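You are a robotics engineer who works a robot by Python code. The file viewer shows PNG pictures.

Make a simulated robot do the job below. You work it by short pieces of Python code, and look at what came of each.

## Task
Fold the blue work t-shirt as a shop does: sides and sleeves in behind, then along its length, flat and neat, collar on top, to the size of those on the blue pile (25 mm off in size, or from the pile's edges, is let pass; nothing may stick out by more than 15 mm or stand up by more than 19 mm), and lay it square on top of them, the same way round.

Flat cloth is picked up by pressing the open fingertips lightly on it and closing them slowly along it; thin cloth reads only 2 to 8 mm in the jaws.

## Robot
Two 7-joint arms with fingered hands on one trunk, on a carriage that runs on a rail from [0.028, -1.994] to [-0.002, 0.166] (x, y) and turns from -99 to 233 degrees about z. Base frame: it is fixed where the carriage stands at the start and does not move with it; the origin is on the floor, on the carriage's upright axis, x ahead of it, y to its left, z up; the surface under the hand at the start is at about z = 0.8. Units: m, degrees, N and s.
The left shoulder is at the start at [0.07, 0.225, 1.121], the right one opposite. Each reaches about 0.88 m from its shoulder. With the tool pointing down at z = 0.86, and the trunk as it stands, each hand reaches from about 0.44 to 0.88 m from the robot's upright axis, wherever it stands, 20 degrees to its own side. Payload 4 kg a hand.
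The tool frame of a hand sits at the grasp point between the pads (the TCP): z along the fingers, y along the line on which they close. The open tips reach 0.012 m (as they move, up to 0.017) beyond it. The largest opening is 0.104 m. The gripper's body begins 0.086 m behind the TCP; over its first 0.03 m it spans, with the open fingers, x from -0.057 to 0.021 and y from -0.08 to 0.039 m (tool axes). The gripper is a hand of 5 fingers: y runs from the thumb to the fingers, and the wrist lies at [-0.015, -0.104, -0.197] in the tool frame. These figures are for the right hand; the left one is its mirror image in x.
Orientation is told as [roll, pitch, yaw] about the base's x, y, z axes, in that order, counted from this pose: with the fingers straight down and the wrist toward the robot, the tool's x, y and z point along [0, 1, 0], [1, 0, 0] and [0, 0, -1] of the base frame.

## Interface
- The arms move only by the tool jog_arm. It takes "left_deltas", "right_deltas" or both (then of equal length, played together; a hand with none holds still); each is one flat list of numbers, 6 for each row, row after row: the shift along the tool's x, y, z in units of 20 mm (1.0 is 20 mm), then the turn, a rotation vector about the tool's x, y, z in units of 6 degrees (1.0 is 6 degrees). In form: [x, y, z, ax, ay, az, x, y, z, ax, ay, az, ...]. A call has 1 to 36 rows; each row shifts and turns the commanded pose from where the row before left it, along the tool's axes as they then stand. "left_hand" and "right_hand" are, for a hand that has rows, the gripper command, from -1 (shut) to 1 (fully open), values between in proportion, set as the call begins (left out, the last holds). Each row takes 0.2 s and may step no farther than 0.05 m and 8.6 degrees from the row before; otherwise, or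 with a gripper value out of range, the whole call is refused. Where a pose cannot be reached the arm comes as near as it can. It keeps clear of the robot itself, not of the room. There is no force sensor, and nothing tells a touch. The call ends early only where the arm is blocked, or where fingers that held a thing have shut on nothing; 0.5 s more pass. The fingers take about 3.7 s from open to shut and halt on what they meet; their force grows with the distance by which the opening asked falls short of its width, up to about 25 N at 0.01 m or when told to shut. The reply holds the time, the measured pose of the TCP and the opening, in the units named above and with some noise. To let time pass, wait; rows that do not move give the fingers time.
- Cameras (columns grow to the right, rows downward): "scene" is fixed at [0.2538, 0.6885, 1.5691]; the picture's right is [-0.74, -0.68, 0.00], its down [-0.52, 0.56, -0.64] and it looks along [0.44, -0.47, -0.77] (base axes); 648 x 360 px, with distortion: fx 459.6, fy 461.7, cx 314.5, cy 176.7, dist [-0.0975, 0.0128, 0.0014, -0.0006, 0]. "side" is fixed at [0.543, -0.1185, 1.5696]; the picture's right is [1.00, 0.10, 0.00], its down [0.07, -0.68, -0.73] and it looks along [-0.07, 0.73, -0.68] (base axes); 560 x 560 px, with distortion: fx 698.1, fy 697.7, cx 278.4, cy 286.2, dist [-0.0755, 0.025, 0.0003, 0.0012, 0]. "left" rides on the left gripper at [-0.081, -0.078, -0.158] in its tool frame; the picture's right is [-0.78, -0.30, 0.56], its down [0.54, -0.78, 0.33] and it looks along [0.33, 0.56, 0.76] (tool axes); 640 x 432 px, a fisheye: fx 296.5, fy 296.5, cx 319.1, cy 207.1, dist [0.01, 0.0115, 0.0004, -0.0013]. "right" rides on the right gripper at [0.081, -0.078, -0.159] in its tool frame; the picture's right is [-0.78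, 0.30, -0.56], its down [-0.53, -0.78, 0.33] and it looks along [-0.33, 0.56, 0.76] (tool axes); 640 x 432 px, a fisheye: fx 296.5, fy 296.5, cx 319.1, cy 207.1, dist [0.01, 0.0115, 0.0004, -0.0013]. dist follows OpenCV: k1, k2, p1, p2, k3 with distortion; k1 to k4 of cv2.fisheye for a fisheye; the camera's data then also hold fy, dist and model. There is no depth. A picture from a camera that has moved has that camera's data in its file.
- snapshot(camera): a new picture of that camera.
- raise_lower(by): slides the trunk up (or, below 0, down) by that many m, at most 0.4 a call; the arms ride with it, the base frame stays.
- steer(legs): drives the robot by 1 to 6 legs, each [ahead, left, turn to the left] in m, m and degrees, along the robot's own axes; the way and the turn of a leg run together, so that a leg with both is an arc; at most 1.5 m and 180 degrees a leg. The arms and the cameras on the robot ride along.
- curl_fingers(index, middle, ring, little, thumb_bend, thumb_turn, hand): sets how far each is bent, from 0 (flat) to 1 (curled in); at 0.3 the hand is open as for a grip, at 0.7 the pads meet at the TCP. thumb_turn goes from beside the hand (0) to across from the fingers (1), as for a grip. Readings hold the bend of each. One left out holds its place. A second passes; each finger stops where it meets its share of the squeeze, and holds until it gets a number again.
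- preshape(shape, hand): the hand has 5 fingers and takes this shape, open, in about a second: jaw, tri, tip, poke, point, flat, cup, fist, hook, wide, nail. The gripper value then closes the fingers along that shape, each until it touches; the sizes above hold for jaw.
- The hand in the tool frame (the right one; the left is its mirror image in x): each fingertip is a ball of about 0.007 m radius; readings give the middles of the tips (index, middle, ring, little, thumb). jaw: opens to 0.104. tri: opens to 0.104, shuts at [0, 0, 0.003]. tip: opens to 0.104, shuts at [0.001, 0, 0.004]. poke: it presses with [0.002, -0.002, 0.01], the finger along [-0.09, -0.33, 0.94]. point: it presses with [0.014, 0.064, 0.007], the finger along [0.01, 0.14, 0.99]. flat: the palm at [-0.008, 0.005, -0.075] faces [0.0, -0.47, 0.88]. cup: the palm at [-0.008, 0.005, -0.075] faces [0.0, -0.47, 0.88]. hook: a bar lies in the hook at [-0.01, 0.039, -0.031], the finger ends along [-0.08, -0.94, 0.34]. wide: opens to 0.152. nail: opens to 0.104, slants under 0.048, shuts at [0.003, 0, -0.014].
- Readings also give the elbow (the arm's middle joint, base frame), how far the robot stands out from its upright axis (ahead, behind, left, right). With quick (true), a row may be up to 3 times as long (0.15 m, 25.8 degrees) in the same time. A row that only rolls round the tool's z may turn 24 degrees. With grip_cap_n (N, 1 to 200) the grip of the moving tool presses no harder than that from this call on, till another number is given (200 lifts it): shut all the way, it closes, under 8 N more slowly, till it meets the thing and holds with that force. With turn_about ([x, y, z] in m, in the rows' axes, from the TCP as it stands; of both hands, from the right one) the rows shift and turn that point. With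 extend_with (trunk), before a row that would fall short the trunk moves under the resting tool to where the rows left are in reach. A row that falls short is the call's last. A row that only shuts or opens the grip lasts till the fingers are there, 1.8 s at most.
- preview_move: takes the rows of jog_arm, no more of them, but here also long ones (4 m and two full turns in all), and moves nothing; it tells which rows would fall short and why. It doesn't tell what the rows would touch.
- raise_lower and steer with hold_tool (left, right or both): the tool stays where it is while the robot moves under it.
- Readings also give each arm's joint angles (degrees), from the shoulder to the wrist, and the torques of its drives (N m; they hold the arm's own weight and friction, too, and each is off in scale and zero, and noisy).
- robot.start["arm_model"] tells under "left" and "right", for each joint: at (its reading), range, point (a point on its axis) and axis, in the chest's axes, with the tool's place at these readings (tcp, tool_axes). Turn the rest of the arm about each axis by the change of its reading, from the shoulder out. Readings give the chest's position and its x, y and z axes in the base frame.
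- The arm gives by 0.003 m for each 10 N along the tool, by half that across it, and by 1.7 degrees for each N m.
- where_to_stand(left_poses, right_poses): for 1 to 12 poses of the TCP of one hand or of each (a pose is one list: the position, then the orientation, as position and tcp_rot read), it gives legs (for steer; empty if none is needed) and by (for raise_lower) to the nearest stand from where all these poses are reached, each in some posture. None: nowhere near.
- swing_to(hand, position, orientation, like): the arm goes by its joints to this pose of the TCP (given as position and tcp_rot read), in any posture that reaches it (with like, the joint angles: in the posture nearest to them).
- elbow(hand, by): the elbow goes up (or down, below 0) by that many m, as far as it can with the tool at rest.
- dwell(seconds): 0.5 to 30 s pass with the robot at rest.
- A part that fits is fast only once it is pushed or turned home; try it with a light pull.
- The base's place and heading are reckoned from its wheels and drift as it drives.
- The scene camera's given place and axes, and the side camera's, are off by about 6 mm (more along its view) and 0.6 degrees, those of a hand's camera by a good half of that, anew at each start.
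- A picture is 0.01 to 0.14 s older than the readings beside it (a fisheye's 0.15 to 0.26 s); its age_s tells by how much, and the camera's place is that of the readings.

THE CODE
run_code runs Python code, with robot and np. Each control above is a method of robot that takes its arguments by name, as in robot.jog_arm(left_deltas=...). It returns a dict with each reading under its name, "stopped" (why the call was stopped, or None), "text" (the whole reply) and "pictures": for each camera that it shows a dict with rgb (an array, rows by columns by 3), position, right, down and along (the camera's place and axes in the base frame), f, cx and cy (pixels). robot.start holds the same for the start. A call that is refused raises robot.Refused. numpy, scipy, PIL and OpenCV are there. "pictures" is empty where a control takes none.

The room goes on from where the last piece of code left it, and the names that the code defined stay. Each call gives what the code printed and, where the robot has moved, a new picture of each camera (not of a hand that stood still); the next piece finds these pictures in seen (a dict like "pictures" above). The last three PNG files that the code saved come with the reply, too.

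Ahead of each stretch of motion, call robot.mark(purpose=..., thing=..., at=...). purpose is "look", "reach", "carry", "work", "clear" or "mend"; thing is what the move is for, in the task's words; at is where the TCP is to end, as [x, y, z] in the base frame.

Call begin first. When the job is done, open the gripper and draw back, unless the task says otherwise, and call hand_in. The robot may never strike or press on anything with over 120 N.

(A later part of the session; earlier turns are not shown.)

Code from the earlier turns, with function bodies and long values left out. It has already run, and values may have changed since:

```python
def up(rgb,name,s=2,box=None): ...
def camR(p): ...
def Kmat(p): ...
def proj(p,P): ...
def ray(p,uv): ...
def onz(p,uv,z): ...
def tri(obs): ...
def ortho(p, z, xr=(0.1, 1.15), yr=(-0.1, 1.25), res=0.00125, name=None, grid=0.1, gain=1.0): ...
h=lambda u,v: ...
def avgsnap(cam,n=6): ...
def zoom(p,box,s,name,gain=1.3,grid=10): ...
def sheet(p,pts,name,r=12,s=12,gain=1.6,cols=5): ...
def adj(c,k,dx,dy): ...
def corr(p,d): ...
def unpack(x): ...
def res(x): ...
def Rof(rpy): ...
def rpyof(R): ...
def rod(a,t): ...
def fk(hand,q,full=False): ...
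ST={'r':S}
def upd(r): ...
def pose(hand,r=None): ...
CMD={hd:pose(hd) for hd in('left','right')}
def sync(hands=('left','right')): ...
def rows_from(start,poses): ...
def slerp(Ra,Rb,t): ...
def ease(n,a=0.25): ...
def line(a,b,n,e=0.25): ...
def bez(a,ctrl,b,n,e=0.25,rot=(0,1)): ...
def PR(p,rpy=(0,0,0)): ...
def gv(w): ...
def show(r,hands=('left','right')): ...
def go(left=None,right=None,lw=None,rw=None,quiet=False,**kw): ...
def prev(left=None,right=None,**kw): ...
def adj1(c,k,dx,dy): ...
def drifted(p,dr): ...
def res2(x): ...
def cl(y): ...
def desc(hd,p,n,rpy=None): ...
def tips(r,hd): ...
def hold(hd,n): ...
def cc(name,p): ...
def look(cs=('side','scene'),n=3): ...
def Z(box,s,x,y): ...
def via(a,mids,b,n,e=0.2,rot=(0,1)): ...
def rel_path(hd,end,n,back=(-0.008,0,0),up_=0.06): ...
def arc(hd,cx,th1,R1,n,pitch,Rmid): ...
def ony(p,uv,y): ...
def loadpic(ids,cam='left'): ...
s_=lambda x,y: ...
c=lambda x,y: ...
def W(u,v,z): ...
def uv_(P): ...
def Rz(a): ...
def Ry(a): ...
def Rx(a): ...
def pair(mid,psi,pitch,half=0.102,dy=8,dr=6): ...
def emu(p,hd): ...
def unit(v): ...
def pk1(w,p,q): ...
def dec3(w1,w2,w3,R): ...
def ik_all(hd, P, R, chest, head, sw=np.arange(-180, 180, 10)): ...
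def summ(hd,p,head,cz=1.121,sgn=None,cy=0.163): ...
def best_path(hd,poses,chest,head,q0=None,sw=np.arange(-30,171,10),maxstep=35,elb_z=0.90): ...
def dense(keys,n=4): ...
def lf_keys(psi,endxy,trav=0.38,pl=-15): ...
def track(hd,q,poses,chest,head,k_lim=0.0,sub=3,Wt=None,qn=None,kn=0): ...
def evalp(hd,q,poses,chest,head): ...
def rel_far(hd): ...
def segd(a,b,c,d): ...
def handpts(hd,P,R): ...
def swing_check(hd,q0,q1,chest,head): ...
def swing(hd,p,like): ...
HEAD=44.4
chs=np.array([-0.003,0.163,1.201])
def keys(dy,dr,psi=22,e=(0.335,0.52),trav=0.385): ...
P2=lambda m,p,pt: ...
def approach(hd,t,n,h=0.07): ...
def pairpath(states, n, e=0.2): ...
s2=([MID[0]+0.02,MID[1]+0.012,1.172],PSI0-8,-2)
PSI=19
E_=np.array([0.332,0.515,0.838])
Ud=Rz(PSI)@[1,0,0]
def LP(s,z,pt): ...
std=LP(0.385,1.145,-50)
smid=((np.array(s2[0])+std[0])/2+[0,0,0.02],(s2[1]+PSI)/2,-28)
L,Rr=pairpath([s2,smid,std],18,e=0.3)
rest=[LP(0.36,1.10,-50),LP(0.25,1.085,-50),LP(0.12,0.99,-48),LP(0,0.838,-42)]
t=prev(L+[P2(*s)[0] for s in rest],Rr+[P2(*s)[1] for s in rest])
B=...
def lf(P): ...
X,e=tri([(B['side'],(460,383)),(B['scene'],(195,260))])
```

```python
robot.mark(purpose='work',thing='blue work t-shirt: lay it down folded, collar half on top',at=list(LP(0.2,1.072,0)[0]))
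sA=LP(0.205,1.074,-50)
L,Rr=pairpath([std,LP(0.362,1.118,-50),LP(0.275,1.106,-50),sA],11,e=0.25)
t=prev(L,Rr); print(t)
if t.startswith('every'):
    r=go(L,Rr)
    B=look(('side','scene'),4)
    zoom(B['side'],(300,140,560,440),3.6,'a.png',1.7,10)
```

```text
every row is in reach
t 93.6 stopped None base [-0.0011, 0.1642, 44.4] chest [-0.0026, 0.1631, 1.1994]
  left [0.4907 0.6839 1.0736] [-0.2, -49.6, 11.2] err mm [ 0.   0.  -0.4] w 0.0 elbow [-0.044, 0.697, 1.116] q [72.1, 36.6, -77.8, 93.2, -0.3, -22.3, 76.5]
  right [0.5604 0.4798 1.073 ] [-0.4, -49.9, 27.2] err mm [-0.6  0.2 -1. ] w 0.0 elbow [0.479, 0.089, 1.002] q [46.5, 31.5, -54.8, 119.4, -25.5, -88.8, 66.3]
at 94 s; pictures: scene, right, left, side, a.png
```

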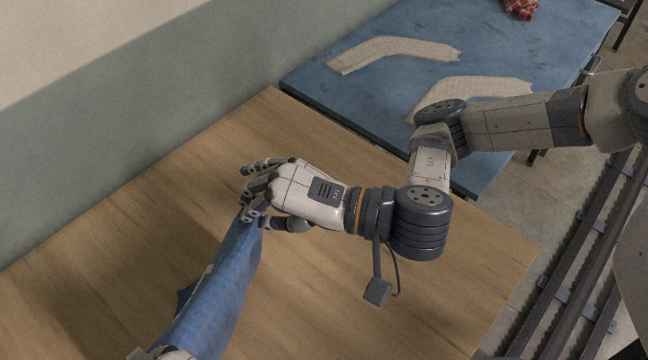

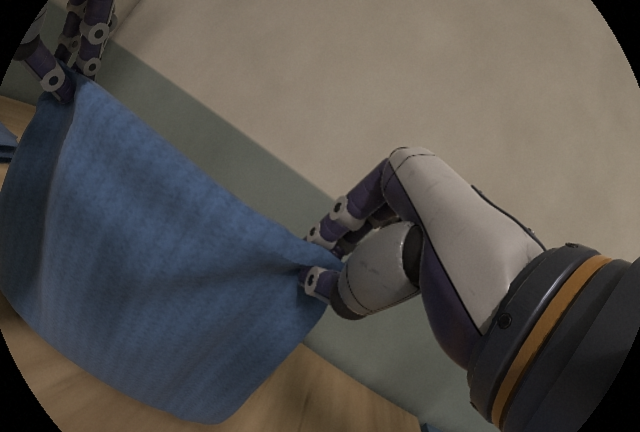

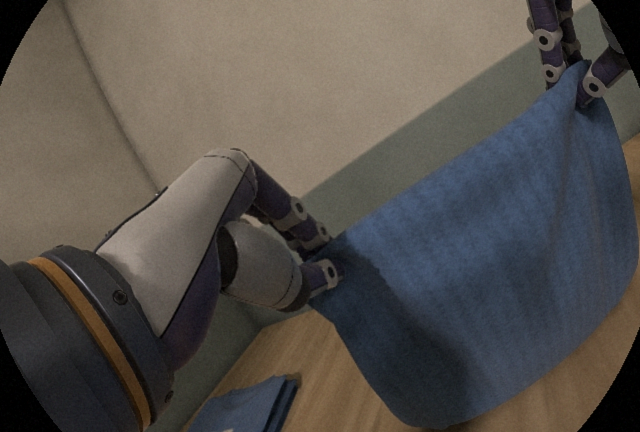

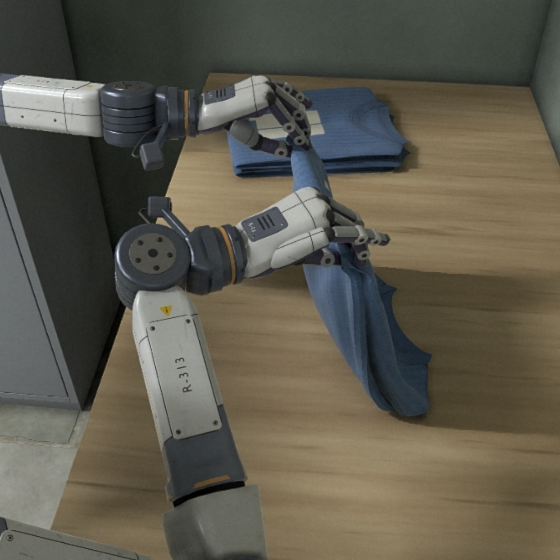

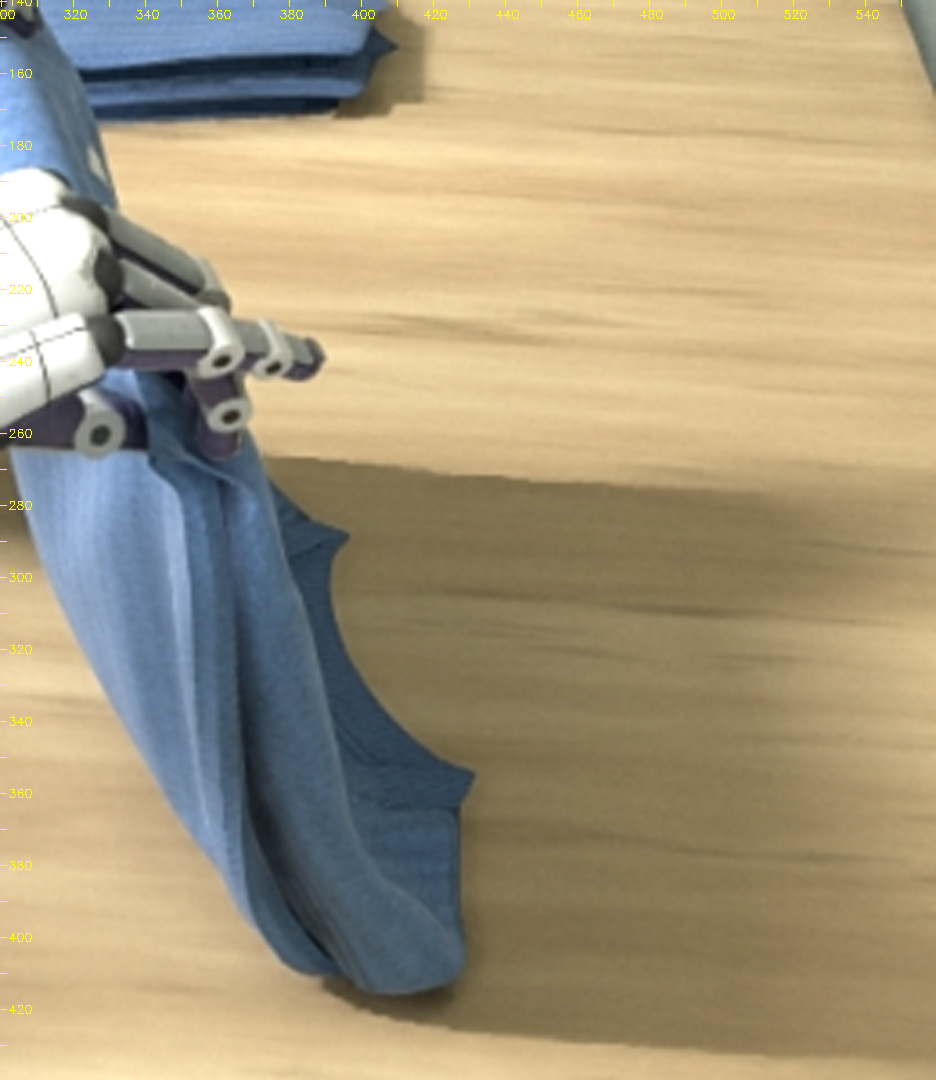

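```python
print(lf(onz(B['side'],(431,354),0.805)[0]),lf(onz(B['side'],(396,289),0.805)[0]))
sE=LP(-0.015,0.836,-42)
robot.mark(purpose='work',thing='blue work t-shirt: lay it down folded, collar half on top',at=list(sE[0]))
L,Rr=pairpath([sA,LP(0.115,0.992,-50),LP(0.043,0.90,-46),sE],16,e=0.25)
t=prev(L,Rr); print(t)
if t.startswith('every'):
    r=go(L,Rr)
    B=look(('side','scene','left','right'),4)
    ortho(B['side'],0.82,xr=(0.2,0.75),yr=(0.3,0.9),res=0.0006,name='a.png',gain=1.5,grid=0.05)
```

```text
[ 0.368 -0.064  0.805] [0.366 0.077 0.805]
every row is in reach
t 97.8 stopped None base [-0.0011, 0.1642, 44.4] chest [-0.0027, 0.163, 1.2004]
  left [0.2831 0.6118 0.8356] [-1.4, -41.9, 12.4] err mm [ 0.4 -0.4 -0.4] w 0.0 elbow [-0.236, 0.609, 0.99] q [16.3, 51.9, -54.6, 112.0, -46.2, -17.6, 93.7]
  right [0.3527 0.4084 0.8354] [1.4, -41.9, 25.8] err mm [-0.3  0.4 -0.6] w 0.0 elbow [0.346, 0.03, 0.891] q [15.1, 22.7, -77.0, 116.4, -59.9, -98.2, 85.4]
at 98 s; pictures: scene, right, left, side, a.png
```

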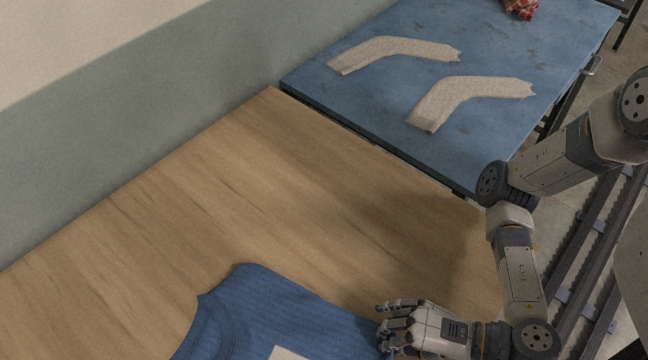

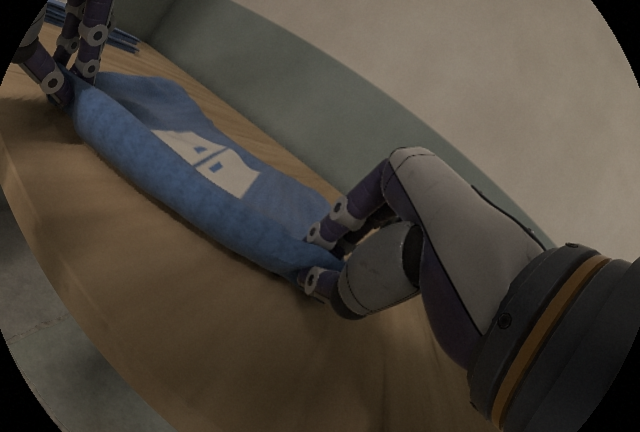

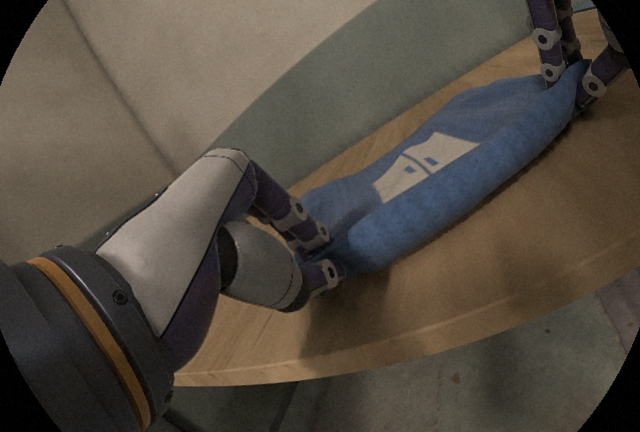

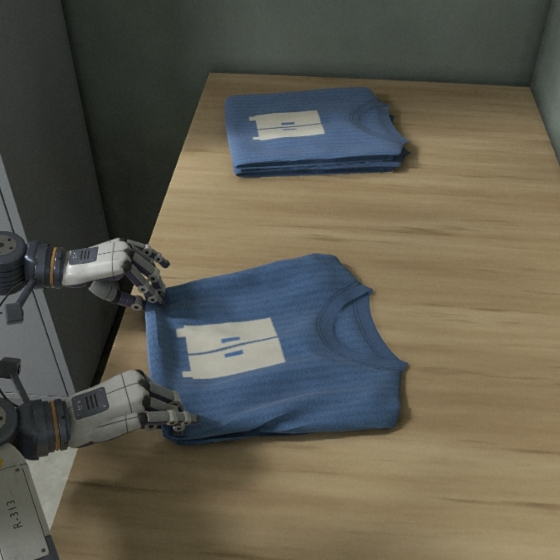

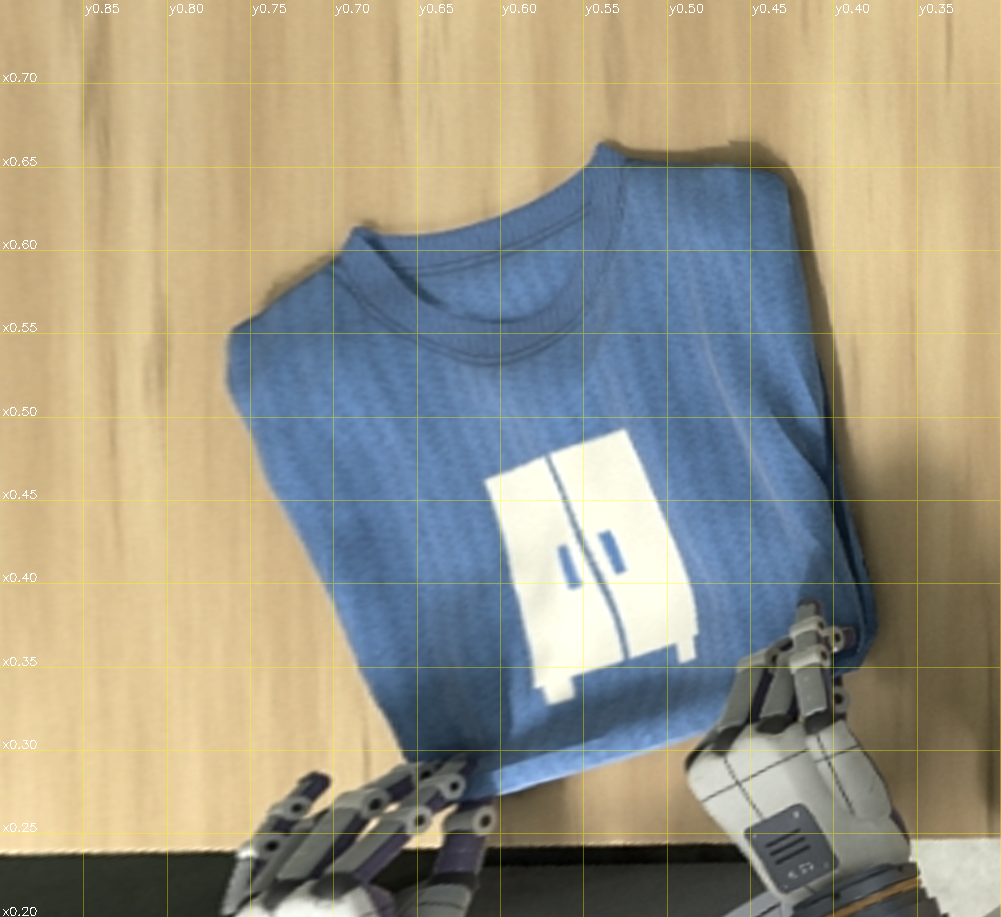

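```python
B=look(('side','scene','left','right'),8)
zoom(B['side'],(130,235,430,460),4.5,'a.png',1.7,10);zoom(B['scene'],(150,245,420,360),5,'b.png',2.2,10)
ia=np.clip(B['left']['rgb'][50:290,280:620]*2.0,0,255).astype(np.uint8); ib=np.clip(B['right']['rgb'][50:290,40:380]*2.2,0,255).astype(np.uint8)
up(np.vstack([ia,ib]),'c.png',3)
```

```text
at 98 s; pictures: a.png, b.png, c.png
```

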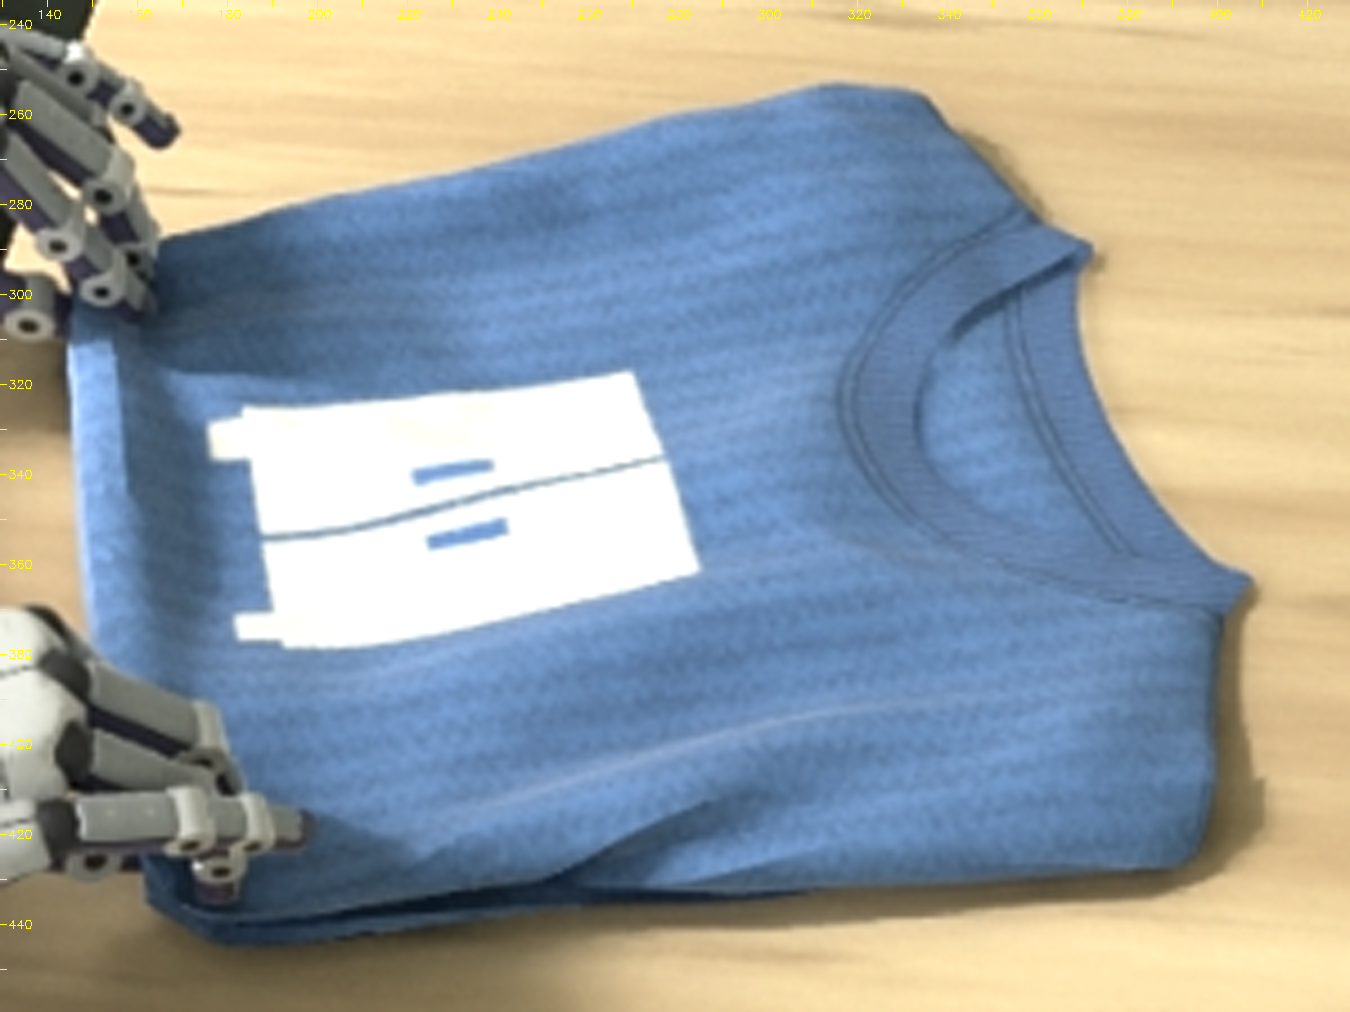

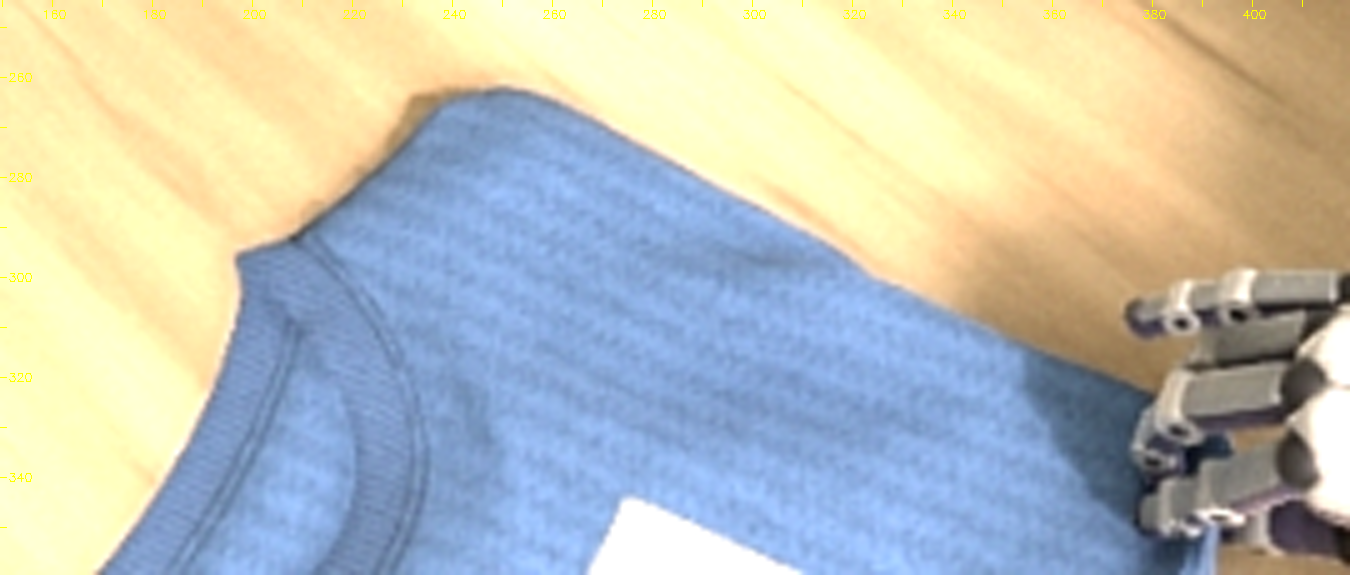

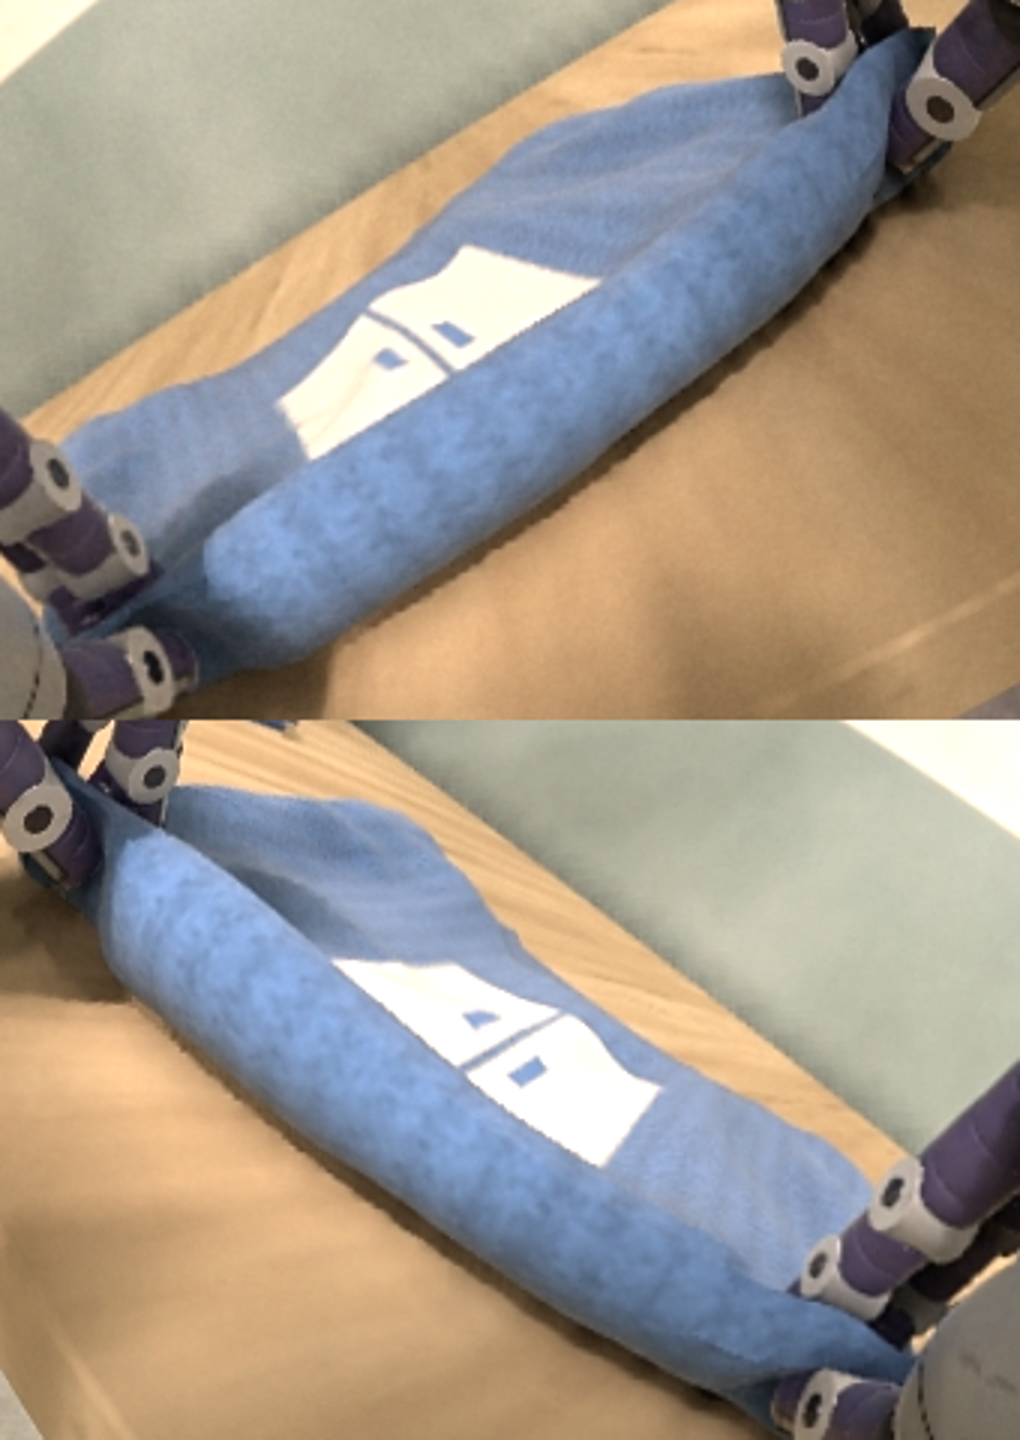

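```python
s_=lambda x,y:Z((130,235),4.5,x,y); c_=lambda x,y:Z((150,245),5,x,y); l_=lambda x,y:Z((280,50),3,x,y); r_=lambda x,y:Z((40,50),3,x,y-720)
for nm,ob in[('ctip R',[('side',s_(1255,580)),('scene',c_(235,257))]),('collar seam R',[('side',s_(1225,615)),('scene',c_(296,240))]),('print tR',[('side',s_(700,572)),('scene',c_(626,496)),('left',l_(467,243)),('right',r_(663,1085))]),
 ('print tL',[('side',s_(633,371)),('left',l_(277,404))]),('neck',[('side',s_(850,440)),('scene',c_(424,520))]),('handle L',[('side',s_(412,478)),('left',l_(392,362)),('right',r_(472,1025))]),('sh R',[('side',s_(1205,840)),('scene',c_(478,92))]),('sh L',[('side',s_(922,94)),('right',r_(425,835))]),('bump L',[('side',s_(830,84)),('right',r_(365,802))])]:
    X,e=tri([(B[c],uv) for c,uv in ob]); print(nm,lf(X),e)
for z in(0.81,0.82,0.83,0.84,0.85):
    print(z,'near edge',[lf(onz(B['side'],s_(*p),z)[0])[:2].tolist() for p in[(230,944),(560,906),(820,890),(1170,868)]],'scene',[lf(onz(B['scene'],c_(*p),z)[0])[:2].tolist() for p in[(530,90),(700,180),(880,278),(1140,392)]])
    print('    far edge',[lf(onz(B['side'],s_(*p),z)[0])[:2].tolist() for p in[(165,240),(400,185),(670,116),(830,84),(922,94)]])
```

```text
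ctip R [ 0.332 -0.07   0.8  ] [0.0001, 0.0001]
collar seam R [ 0.315 -0.084  0.803] [0.0013, 0.0013]
print tR [ 0.156 -0.042  0.823] [0.0022, 0.001, 0.0005, 0.0013]
print tL [0.157 0.057 0.813] [0.0016, 0.0016]
neck [ 0.213 -0.006  0.828] [0.0008, 0.0008]
handle L [0.076 0.017 0.823] [0.0027, 0.0034, 0.001]
sh R [ 0.281 -0.164  0.804] [0.0007, 0.0007]
sh L [0.284 0.151 0.831] [0.0008, 0.0008]
bump L [0.254 0.175 0.828] [0.0062, 0.0062]
0.81 near edge [[-0.005, -0.14], [0.089, -0.148], [0.163, -0.16], [0.264, -0.175]] scene [[0.261, -0.17], [0.186, -0.162], [0.111, -0.152], [0.012, -0.148]]
    far edge [[0.01, 0.156], [0.096, 0.166], [0.198, 0.181], [0.26, 0.186], [0.292, 0.173]]
0.82 near edge [[-0.005, -0.147], [0.088, -0.155], [0.161, -0.166], [0.261, -0.182]] scene [[0.258, -0.165], [0.184, -0.157], [0.109, -0.148], [0.011, -0.144]]
    far edge [[0.01, 0.145], [0.094, 0.155], [0.196, 0.17], [0.257, 0.174], [0.288, 0.162]]
0.83 near edge [[-0.005, -0.154], [0.087, -0.162], [0.159, -0.173], [0.257, -0.188]] scene [[0.254, -0.161], [0.181, -0.153], [0.108, -0.143], [0.011, -0.139]]
    far edge [[0.01, 0.134], [0.093, 0.144], [0.193, 0.159], [0.253, 0.163], [0.284, 0.15]]
0.84 near edge [[-0.005, -0.161], [0.085, -0.169], [0.157, -0.18], [0.254, -0.195]] scene [[0.251, -0.156], [0.179, -0.148], [0.106, -0.139], [0.011, -0.135]]
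    far edge [[0.01, 0.124], [0.092, 0.133], [0.19, 0.148], [0.25, 0.152], [0.28, 0.139]]
0.85 near edge [[-0.005, -0.168], [0.084, -0.176], [0.154, -0.186], [0.25, -0.201]] scene [[0.247, -0.151], [0.176, -0.143], [0.104, -0.134], [0.01, -0.131]]
    far edge [[0.01, 0.113], [0.09, 0.122], [0.188, 0.136], [0.246, 0.141], [0.276, 0.128]]
at 98 s; pictures: none, as the robot has not moved
```

```python
PSI2=7; E2=np.array([0.478,0.335,0.836]); U2=Rz(PSI2)@[1,0,0]; HEAD2=12
def LP2(s,z,pt): m=E2+U2*s; m[2]=z; return (m,PSI2,pt)
hang=LP(0.30,1.17,-45)
up_states=[sE,LP(0.05,0.93,-44),LP(0.16,1.07,-45),hang]
td2=LP2(0.39,1.15,-50)
dn=[td2,LP2(0.365,1.118,-50),LP2(0.28,1.106,-50),LP2(0.215,1.074,-50),LP2(0.128,0.992,-50),LP2(0.056,0.90,-46),LP2(0,0.836,-42)]
L1,R1=pairpath(up_states,15); L2,R2=pairpath([hang,td2],10); L3,R3=pairpath(dn,26)
print(prev(L1,R1))
for hd,a,b,c in(('left',L1,L2,L3),('right',R1,R2,R3)):
    m,er,Q,E=evalp(hd,ST['r'][hd+'_joint angles'],a,chs,HEAD); print(hd,'lift',round(m),round(er,4),Q[-1].round()); q=Q[-1]
    for hh in np.linspace(HEAD,HEAD2,9)[1:]: q,er=track(hd,q,[a[-1]],chs,hh)[0]
    print('   turn',q.round(),round(er,4))
    m,er,Q,E=evalp(hd,q,b+c,chs,HEAD2); print('   lay',round(m),round(er,4),Q[9].round(),Q[-1].round(),E[-1].round(2),E[:,2].min().round(2))
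```

```text
every row is in reach
left lift 44 0.0 [ 98.  21. -98.  66.  39. -13.  62.]
   turn [ 97.  76. -92. 100.  30. -26.  64.] 0.0
   lay 43 0.0 [ 89.  20. -88.  45.  15. -13.  73.] [ 31.  57. -79. 117. -48. -50. 107.] [0.06 0.69 1.03] 1.03
right lift 17 0.0 [ 58.  26. -39. 104.  -9. -82.  51.]
   turn [ 71. -14. -55.  68.  -9. -61.  54.] 0.0
   lay 10 0.0 [ 73.   7. -47.  52.  -7. -36.  53.] [ 12.  25. -62. 114. -51. -64.  78.] [ 0.21 -0.15  0.9 ] 0.9
at 98 s; pictures: scene, side
```

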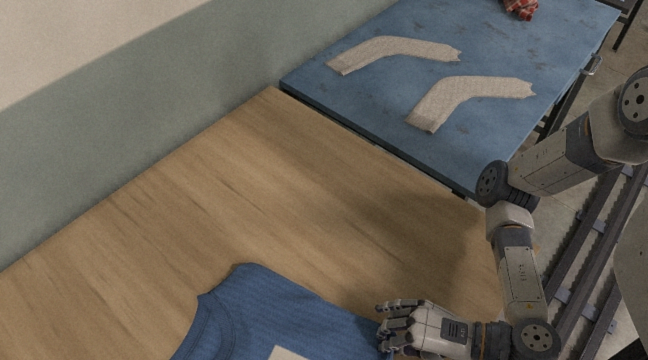

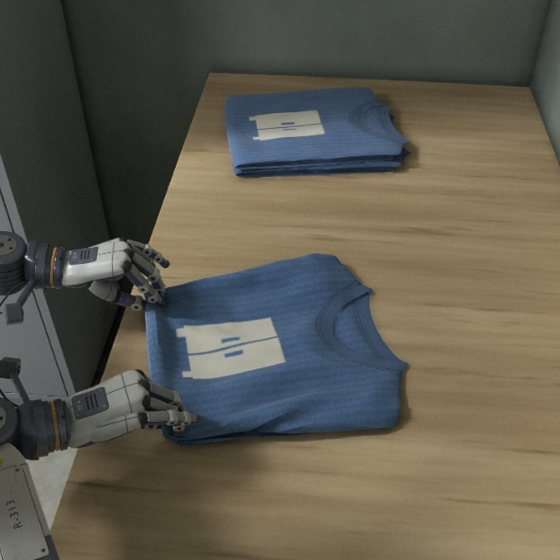

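```python
print(ST['r']['time'], CMD['left'][0], CMD['right'][0])
robot.mark(purpose='mend',thing='blue work t-shirt: side folds rolled out at the shoulders; lay it where the collar half can be opened',at=list(td2[0]))
r=go(L1,R1)
if not r['stopped']:
    r=upd(robot.steer(legs=[[0,0,HEAD2-HEAD]],hold_tool='both')); show(r)
    if not r['stopped']:
        HEAD=r['robot x, y, heading'][2]; sync()
        t=prev(L2,R2); print(t)
        if t.startswith('every'): r=go(L2,R2)
```

```text
97.8 [0.28265586 0.61223248 0.836     ] [0.35297858 0.40800047 0.836     ]
t 101.9 stopped None base [-0.0011, 0.1642, 44.4] chest [-0.0025, 0.163, 1.201]
  left [0.5811 0.715  1.1699] [-1.3, -44.9, 12.0] err mm [ 0.6  0.2 -0.1] w 0.0 elbow [0.048, 0.672, 1.241] q [97.6, 21.3, -97.5, 66.4, 39.3, -13.1, 61.0]
  right [0.6512 0.5105 1.1691] [1.1, -44.7, 26.1] err mm [ 0.4 -0.1 -0.9] w 0.0 elbow [0.493, 0.143, 1.046] q [57.5, 25.5, -38.6, 103.7, -9.0, -81.7, 50.3]
t 107.1 stopped None base [-0.0008, 0.1621, 12.4] chest [-0.0026, 0.1632, 1.1993]
  left [0.5729 0.7217 1.1688] [-1.3, -44.7, 12.7] err mm [-7.6  6.9 -1.2] w 0.0 elbow [0.044, 0.737, 1.21] q [96.3, 76.3, -91.3, 100.0, 31.4, -26.2, 62.7]
  right [0.6461 0.5186 1.1697] [0.8, -44.7, 26.6] err mm [-4.7  8.  -0.3] w 0.0 elbow [0.394, 0.125, 1.1009] q [70.2, -14.8, -53.7, 67.9, -9.8, -61.6, 53.5]
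every row is in reach
t 110.0 stopped None base [-0.0008, 0.1621, 12.4] chest [-0.0025, 0.163, 1.1995]
  left [0.8519 0.4885 1.1501] [0.2, -49.6, -1.0] err mm [-0.  -1.2  0.1] w 0.0 elbow [0.318, 0.558, 1.192] q [88.5, 19.0, -86.0, 44.4, 17.9, -13.0, 68.7]
  right [0.8786 0.2753 1.1496] [0.4, -49.7, 14.5] err mm [ 0.3 -0.  -0.4] w 0.0 elbow [0.449, -0.018, 1.14] q [78.2, 11.3, -62.8, 52.6, -2.3, -36.5, 65.3]
at 110 s; pictures: scene, right, left, side
```

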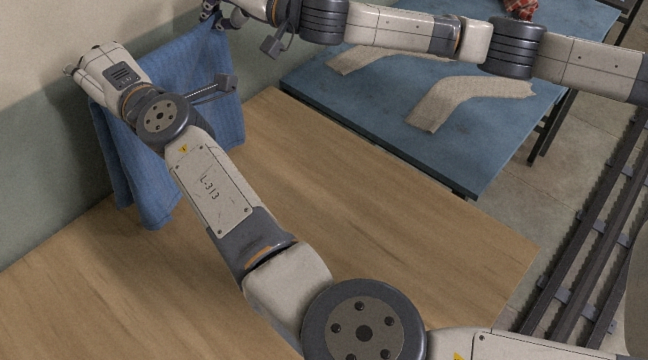

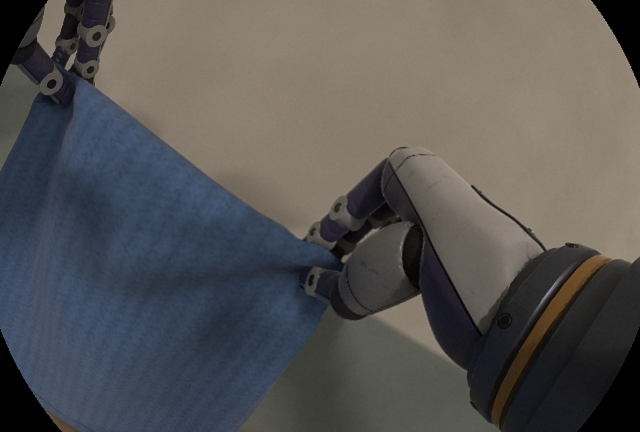

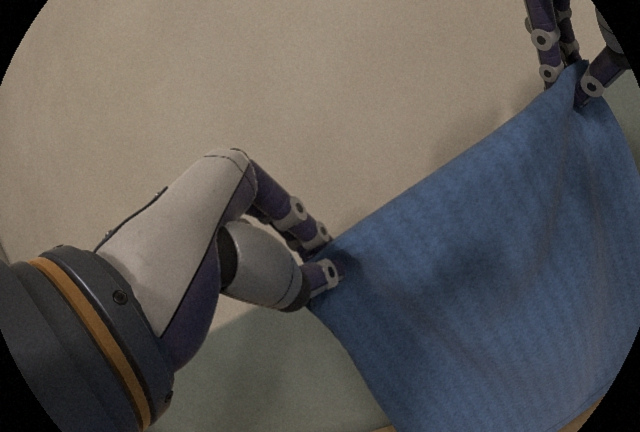

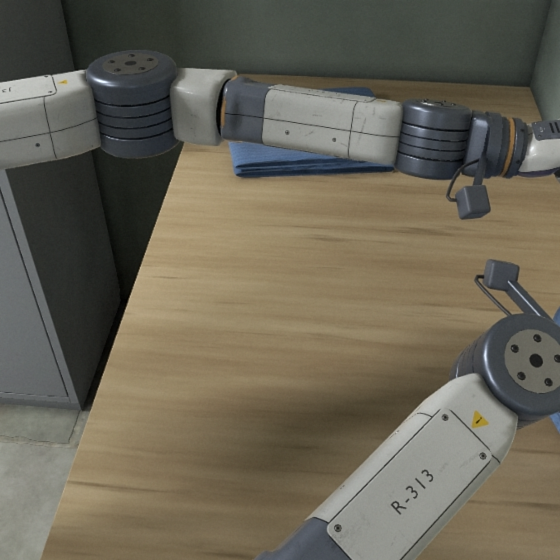

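```python
robot.mark(purpose='mend',thing='blue work t-shirt: lay it where the collar half can be opened',at=list(dn[-1][0]))
t=prev(L3,R3); print(t)
if t.startswith('every'):
    r=go(L3,R3)
    B=look(('side','scene'),5)
    ortho(B['side'],0.82,xr=(0.4,0.9),yr=(0.1,0.65),res=0.0006,name='a.png',gain=1.6,grid=0.05)
    ortho(B['scene'],0.82,xr=(0.4,0.9),yr=(0.1,0.65),res=0.0006,name='b.png',gain=2.0,grid=0.05)
```

```text
every row is in reach
t 116.7 stopped None base [-0.0008, 0.1621, 12.4] chest [-0.0026, 0.1629, 1.199]
  left [0.4641 0.4417 0.836 ] [-1.6, -41.9, 0.2] err mm [-0.7 -0.5  0. ] w 0.0 elbow [0.058, 0.688, 1.025] q [29.0, 57.0, -76.0, 117.4, -47.7, -49.2, 105.4]
  right [0.4907 0.2279 0.8358] [1.7, -41.9, 13.9] err mm [-0.5  0.1 -0.2] w 0.0 elbow [0.292, -0.162, 0.934] q [28.5, 30.6, -80.2, 114.3, -45.7, -76.6, 89.5]
at 118 s; pictures: scene, right, left, side, a.png, b.png
```

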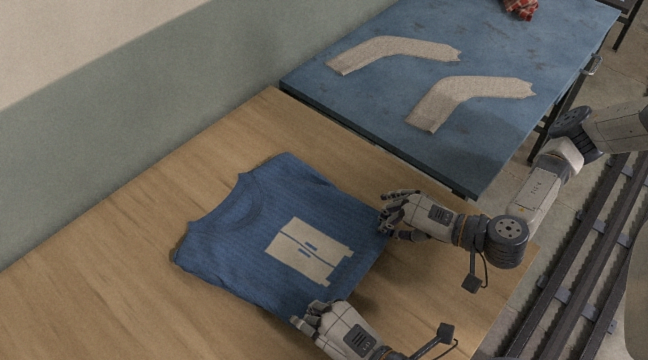

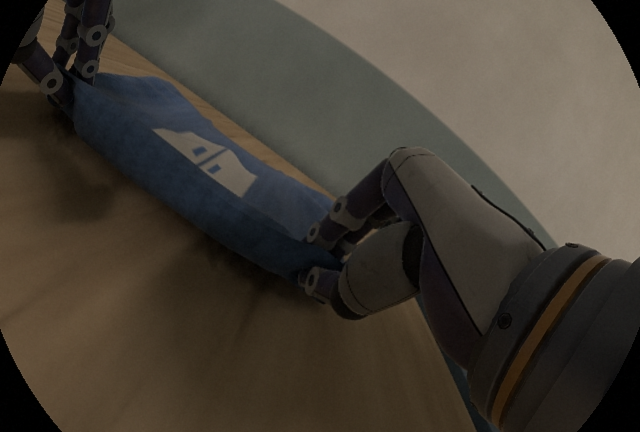

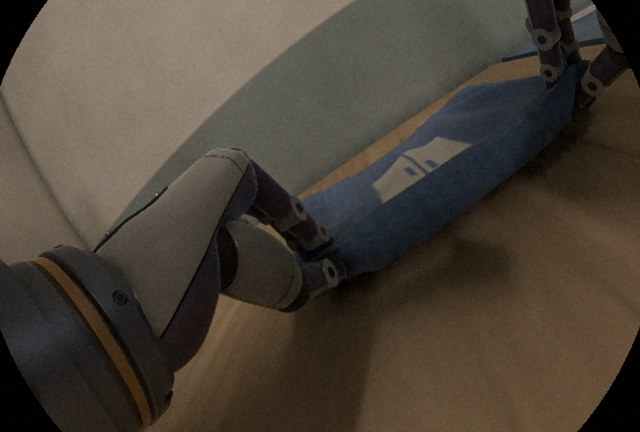

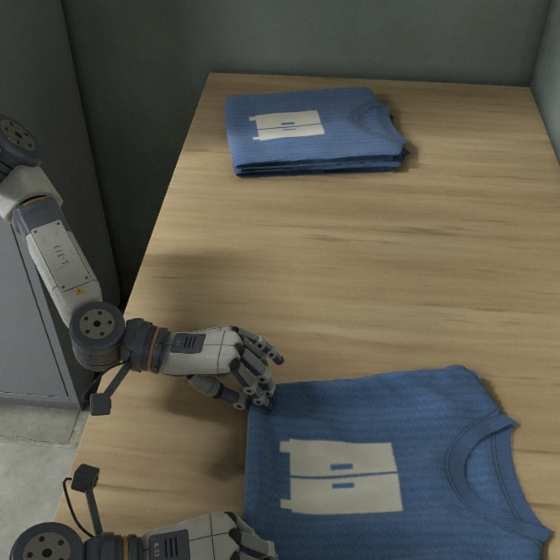

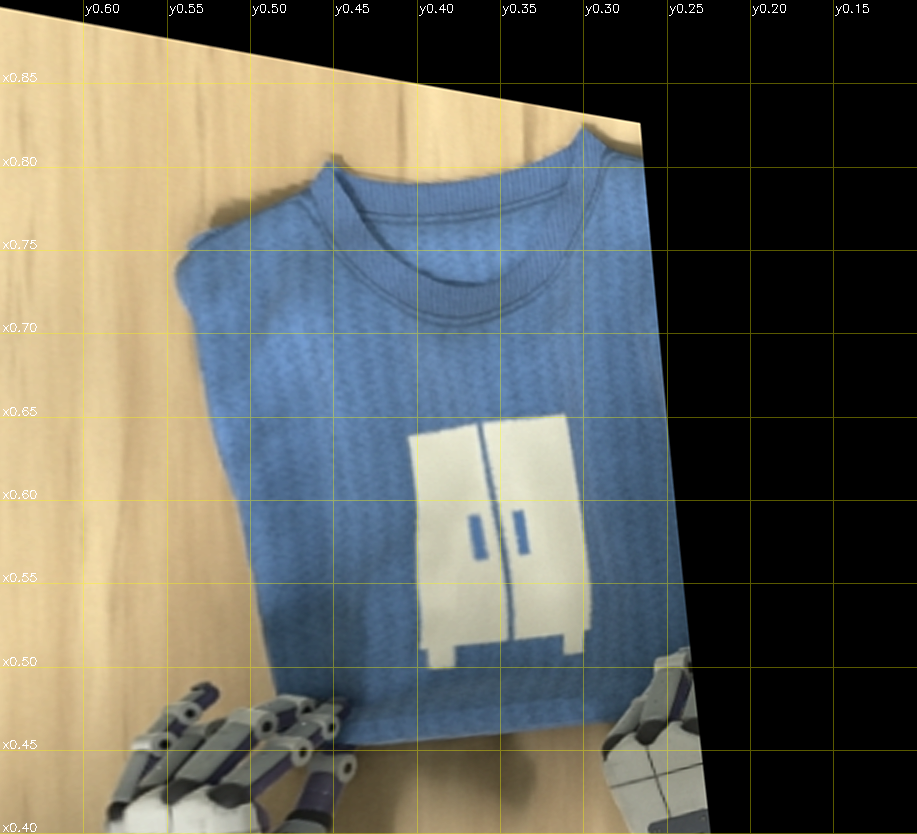

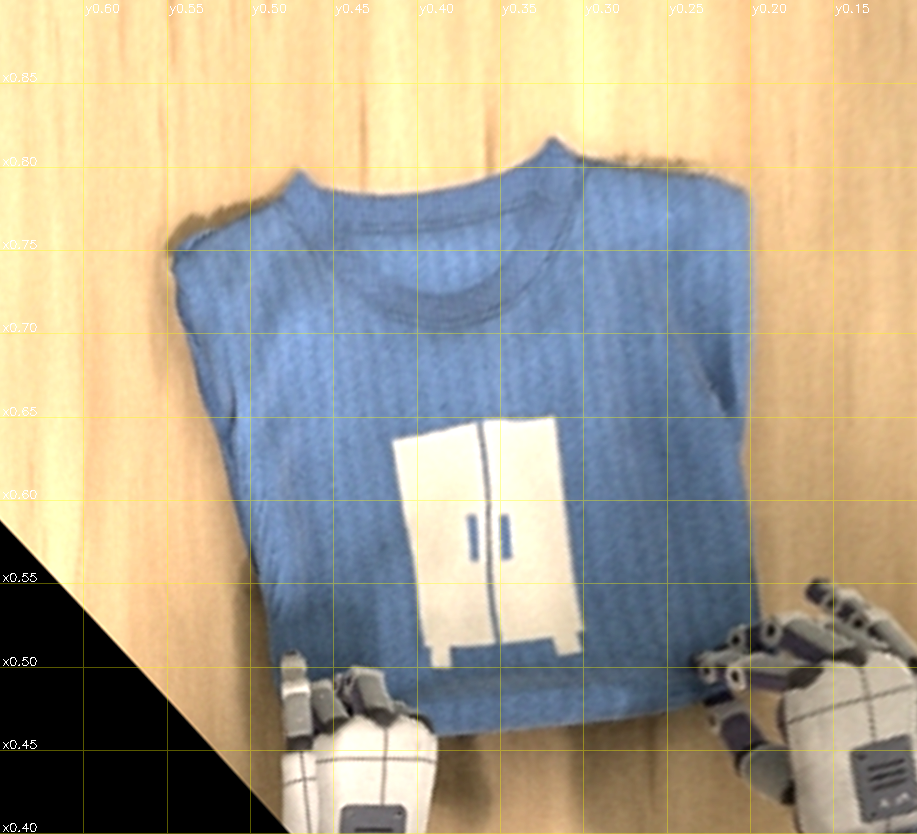

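```python
chs=np.array([-0.003,0.163,1.199])
robot.mark(purpose='mend',thing='blue work t-shirt: take the collar half by its shoulder corners',at=[0.725,0.525,0.88])
def relback(hd,d,end,n):
    a=CMD[hd]; d=np.array(d)
    ps=[(a[0]+[0,0,0.001],a[1]),(a[0]+[0,0,0.003],a[1]),(a[0]+d*0.004+[0,0,0.006],a[1]),(a[0]+d*0.012+[0,0,0.012],a[1])]
    return ps+bez(ps[-1],[ps[-1][0]+d*0.03+[0,0,0.085],end[0]+[-0.05,0,0.05]],end,n,rot=(0.15,1))
L=relback('left',-U2,PR([0.715,0.525,0.885],(0,-4,7)),13); Rr=relback('right',-U2,PR([0.755,0.215,0.885],(0,-4,7)),13)
t=prev(L,Rr); print(t)
if t.startswith('every'):
    r=go(L,Rr,0.045,0.045)
    for hd in('left','right'): print(r[hd+'_bend'])
    B=look(('side','scene','left','right'),6)
    zoom(B['left'],(180,100,520,432),3,'a.png',2.3,20);zoom(B['right'],(120,100,460,432),3,'b.png',2.6,20);zoom(B['scene'],(140,110,420,350),4.5,'c.png',2.1,20)
```

```text
every row is in reach
t 122.4 stopped None base [-0.0008, 0.1621, 12.4] chest [-0.0027, 0.1628, 1.199]
  left [0.7145 0.5237 0.8854] [-0.1, -4.1, 7.0] err mm [-0.5 -1.3  0.4] w 0.0452 elbow [0.286, 0.593, 1.121] q [75.3, 26.2, -83.5, 54.6, 58.3, -45.5, 32.8]
  right [0.755  0.2145 0.8849] [0.2, -4.1, 6.9] err mm [ 0.  -0.5 -0.1] w 0.0457 elbow [0.421, -0.048, 1.05] q [61.7, 15.1, -57.7, 62.3, 25.7, -66.5, 47.4]
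[0.53, 0.52, 0.53, 0.53, 0.53, 1.0]
[0.53, 0.52, 0.53, 0.53, 0.52, 1.0]
at 122 s; pictures: scene, right, left, side, a.png, b.png, c.png
```

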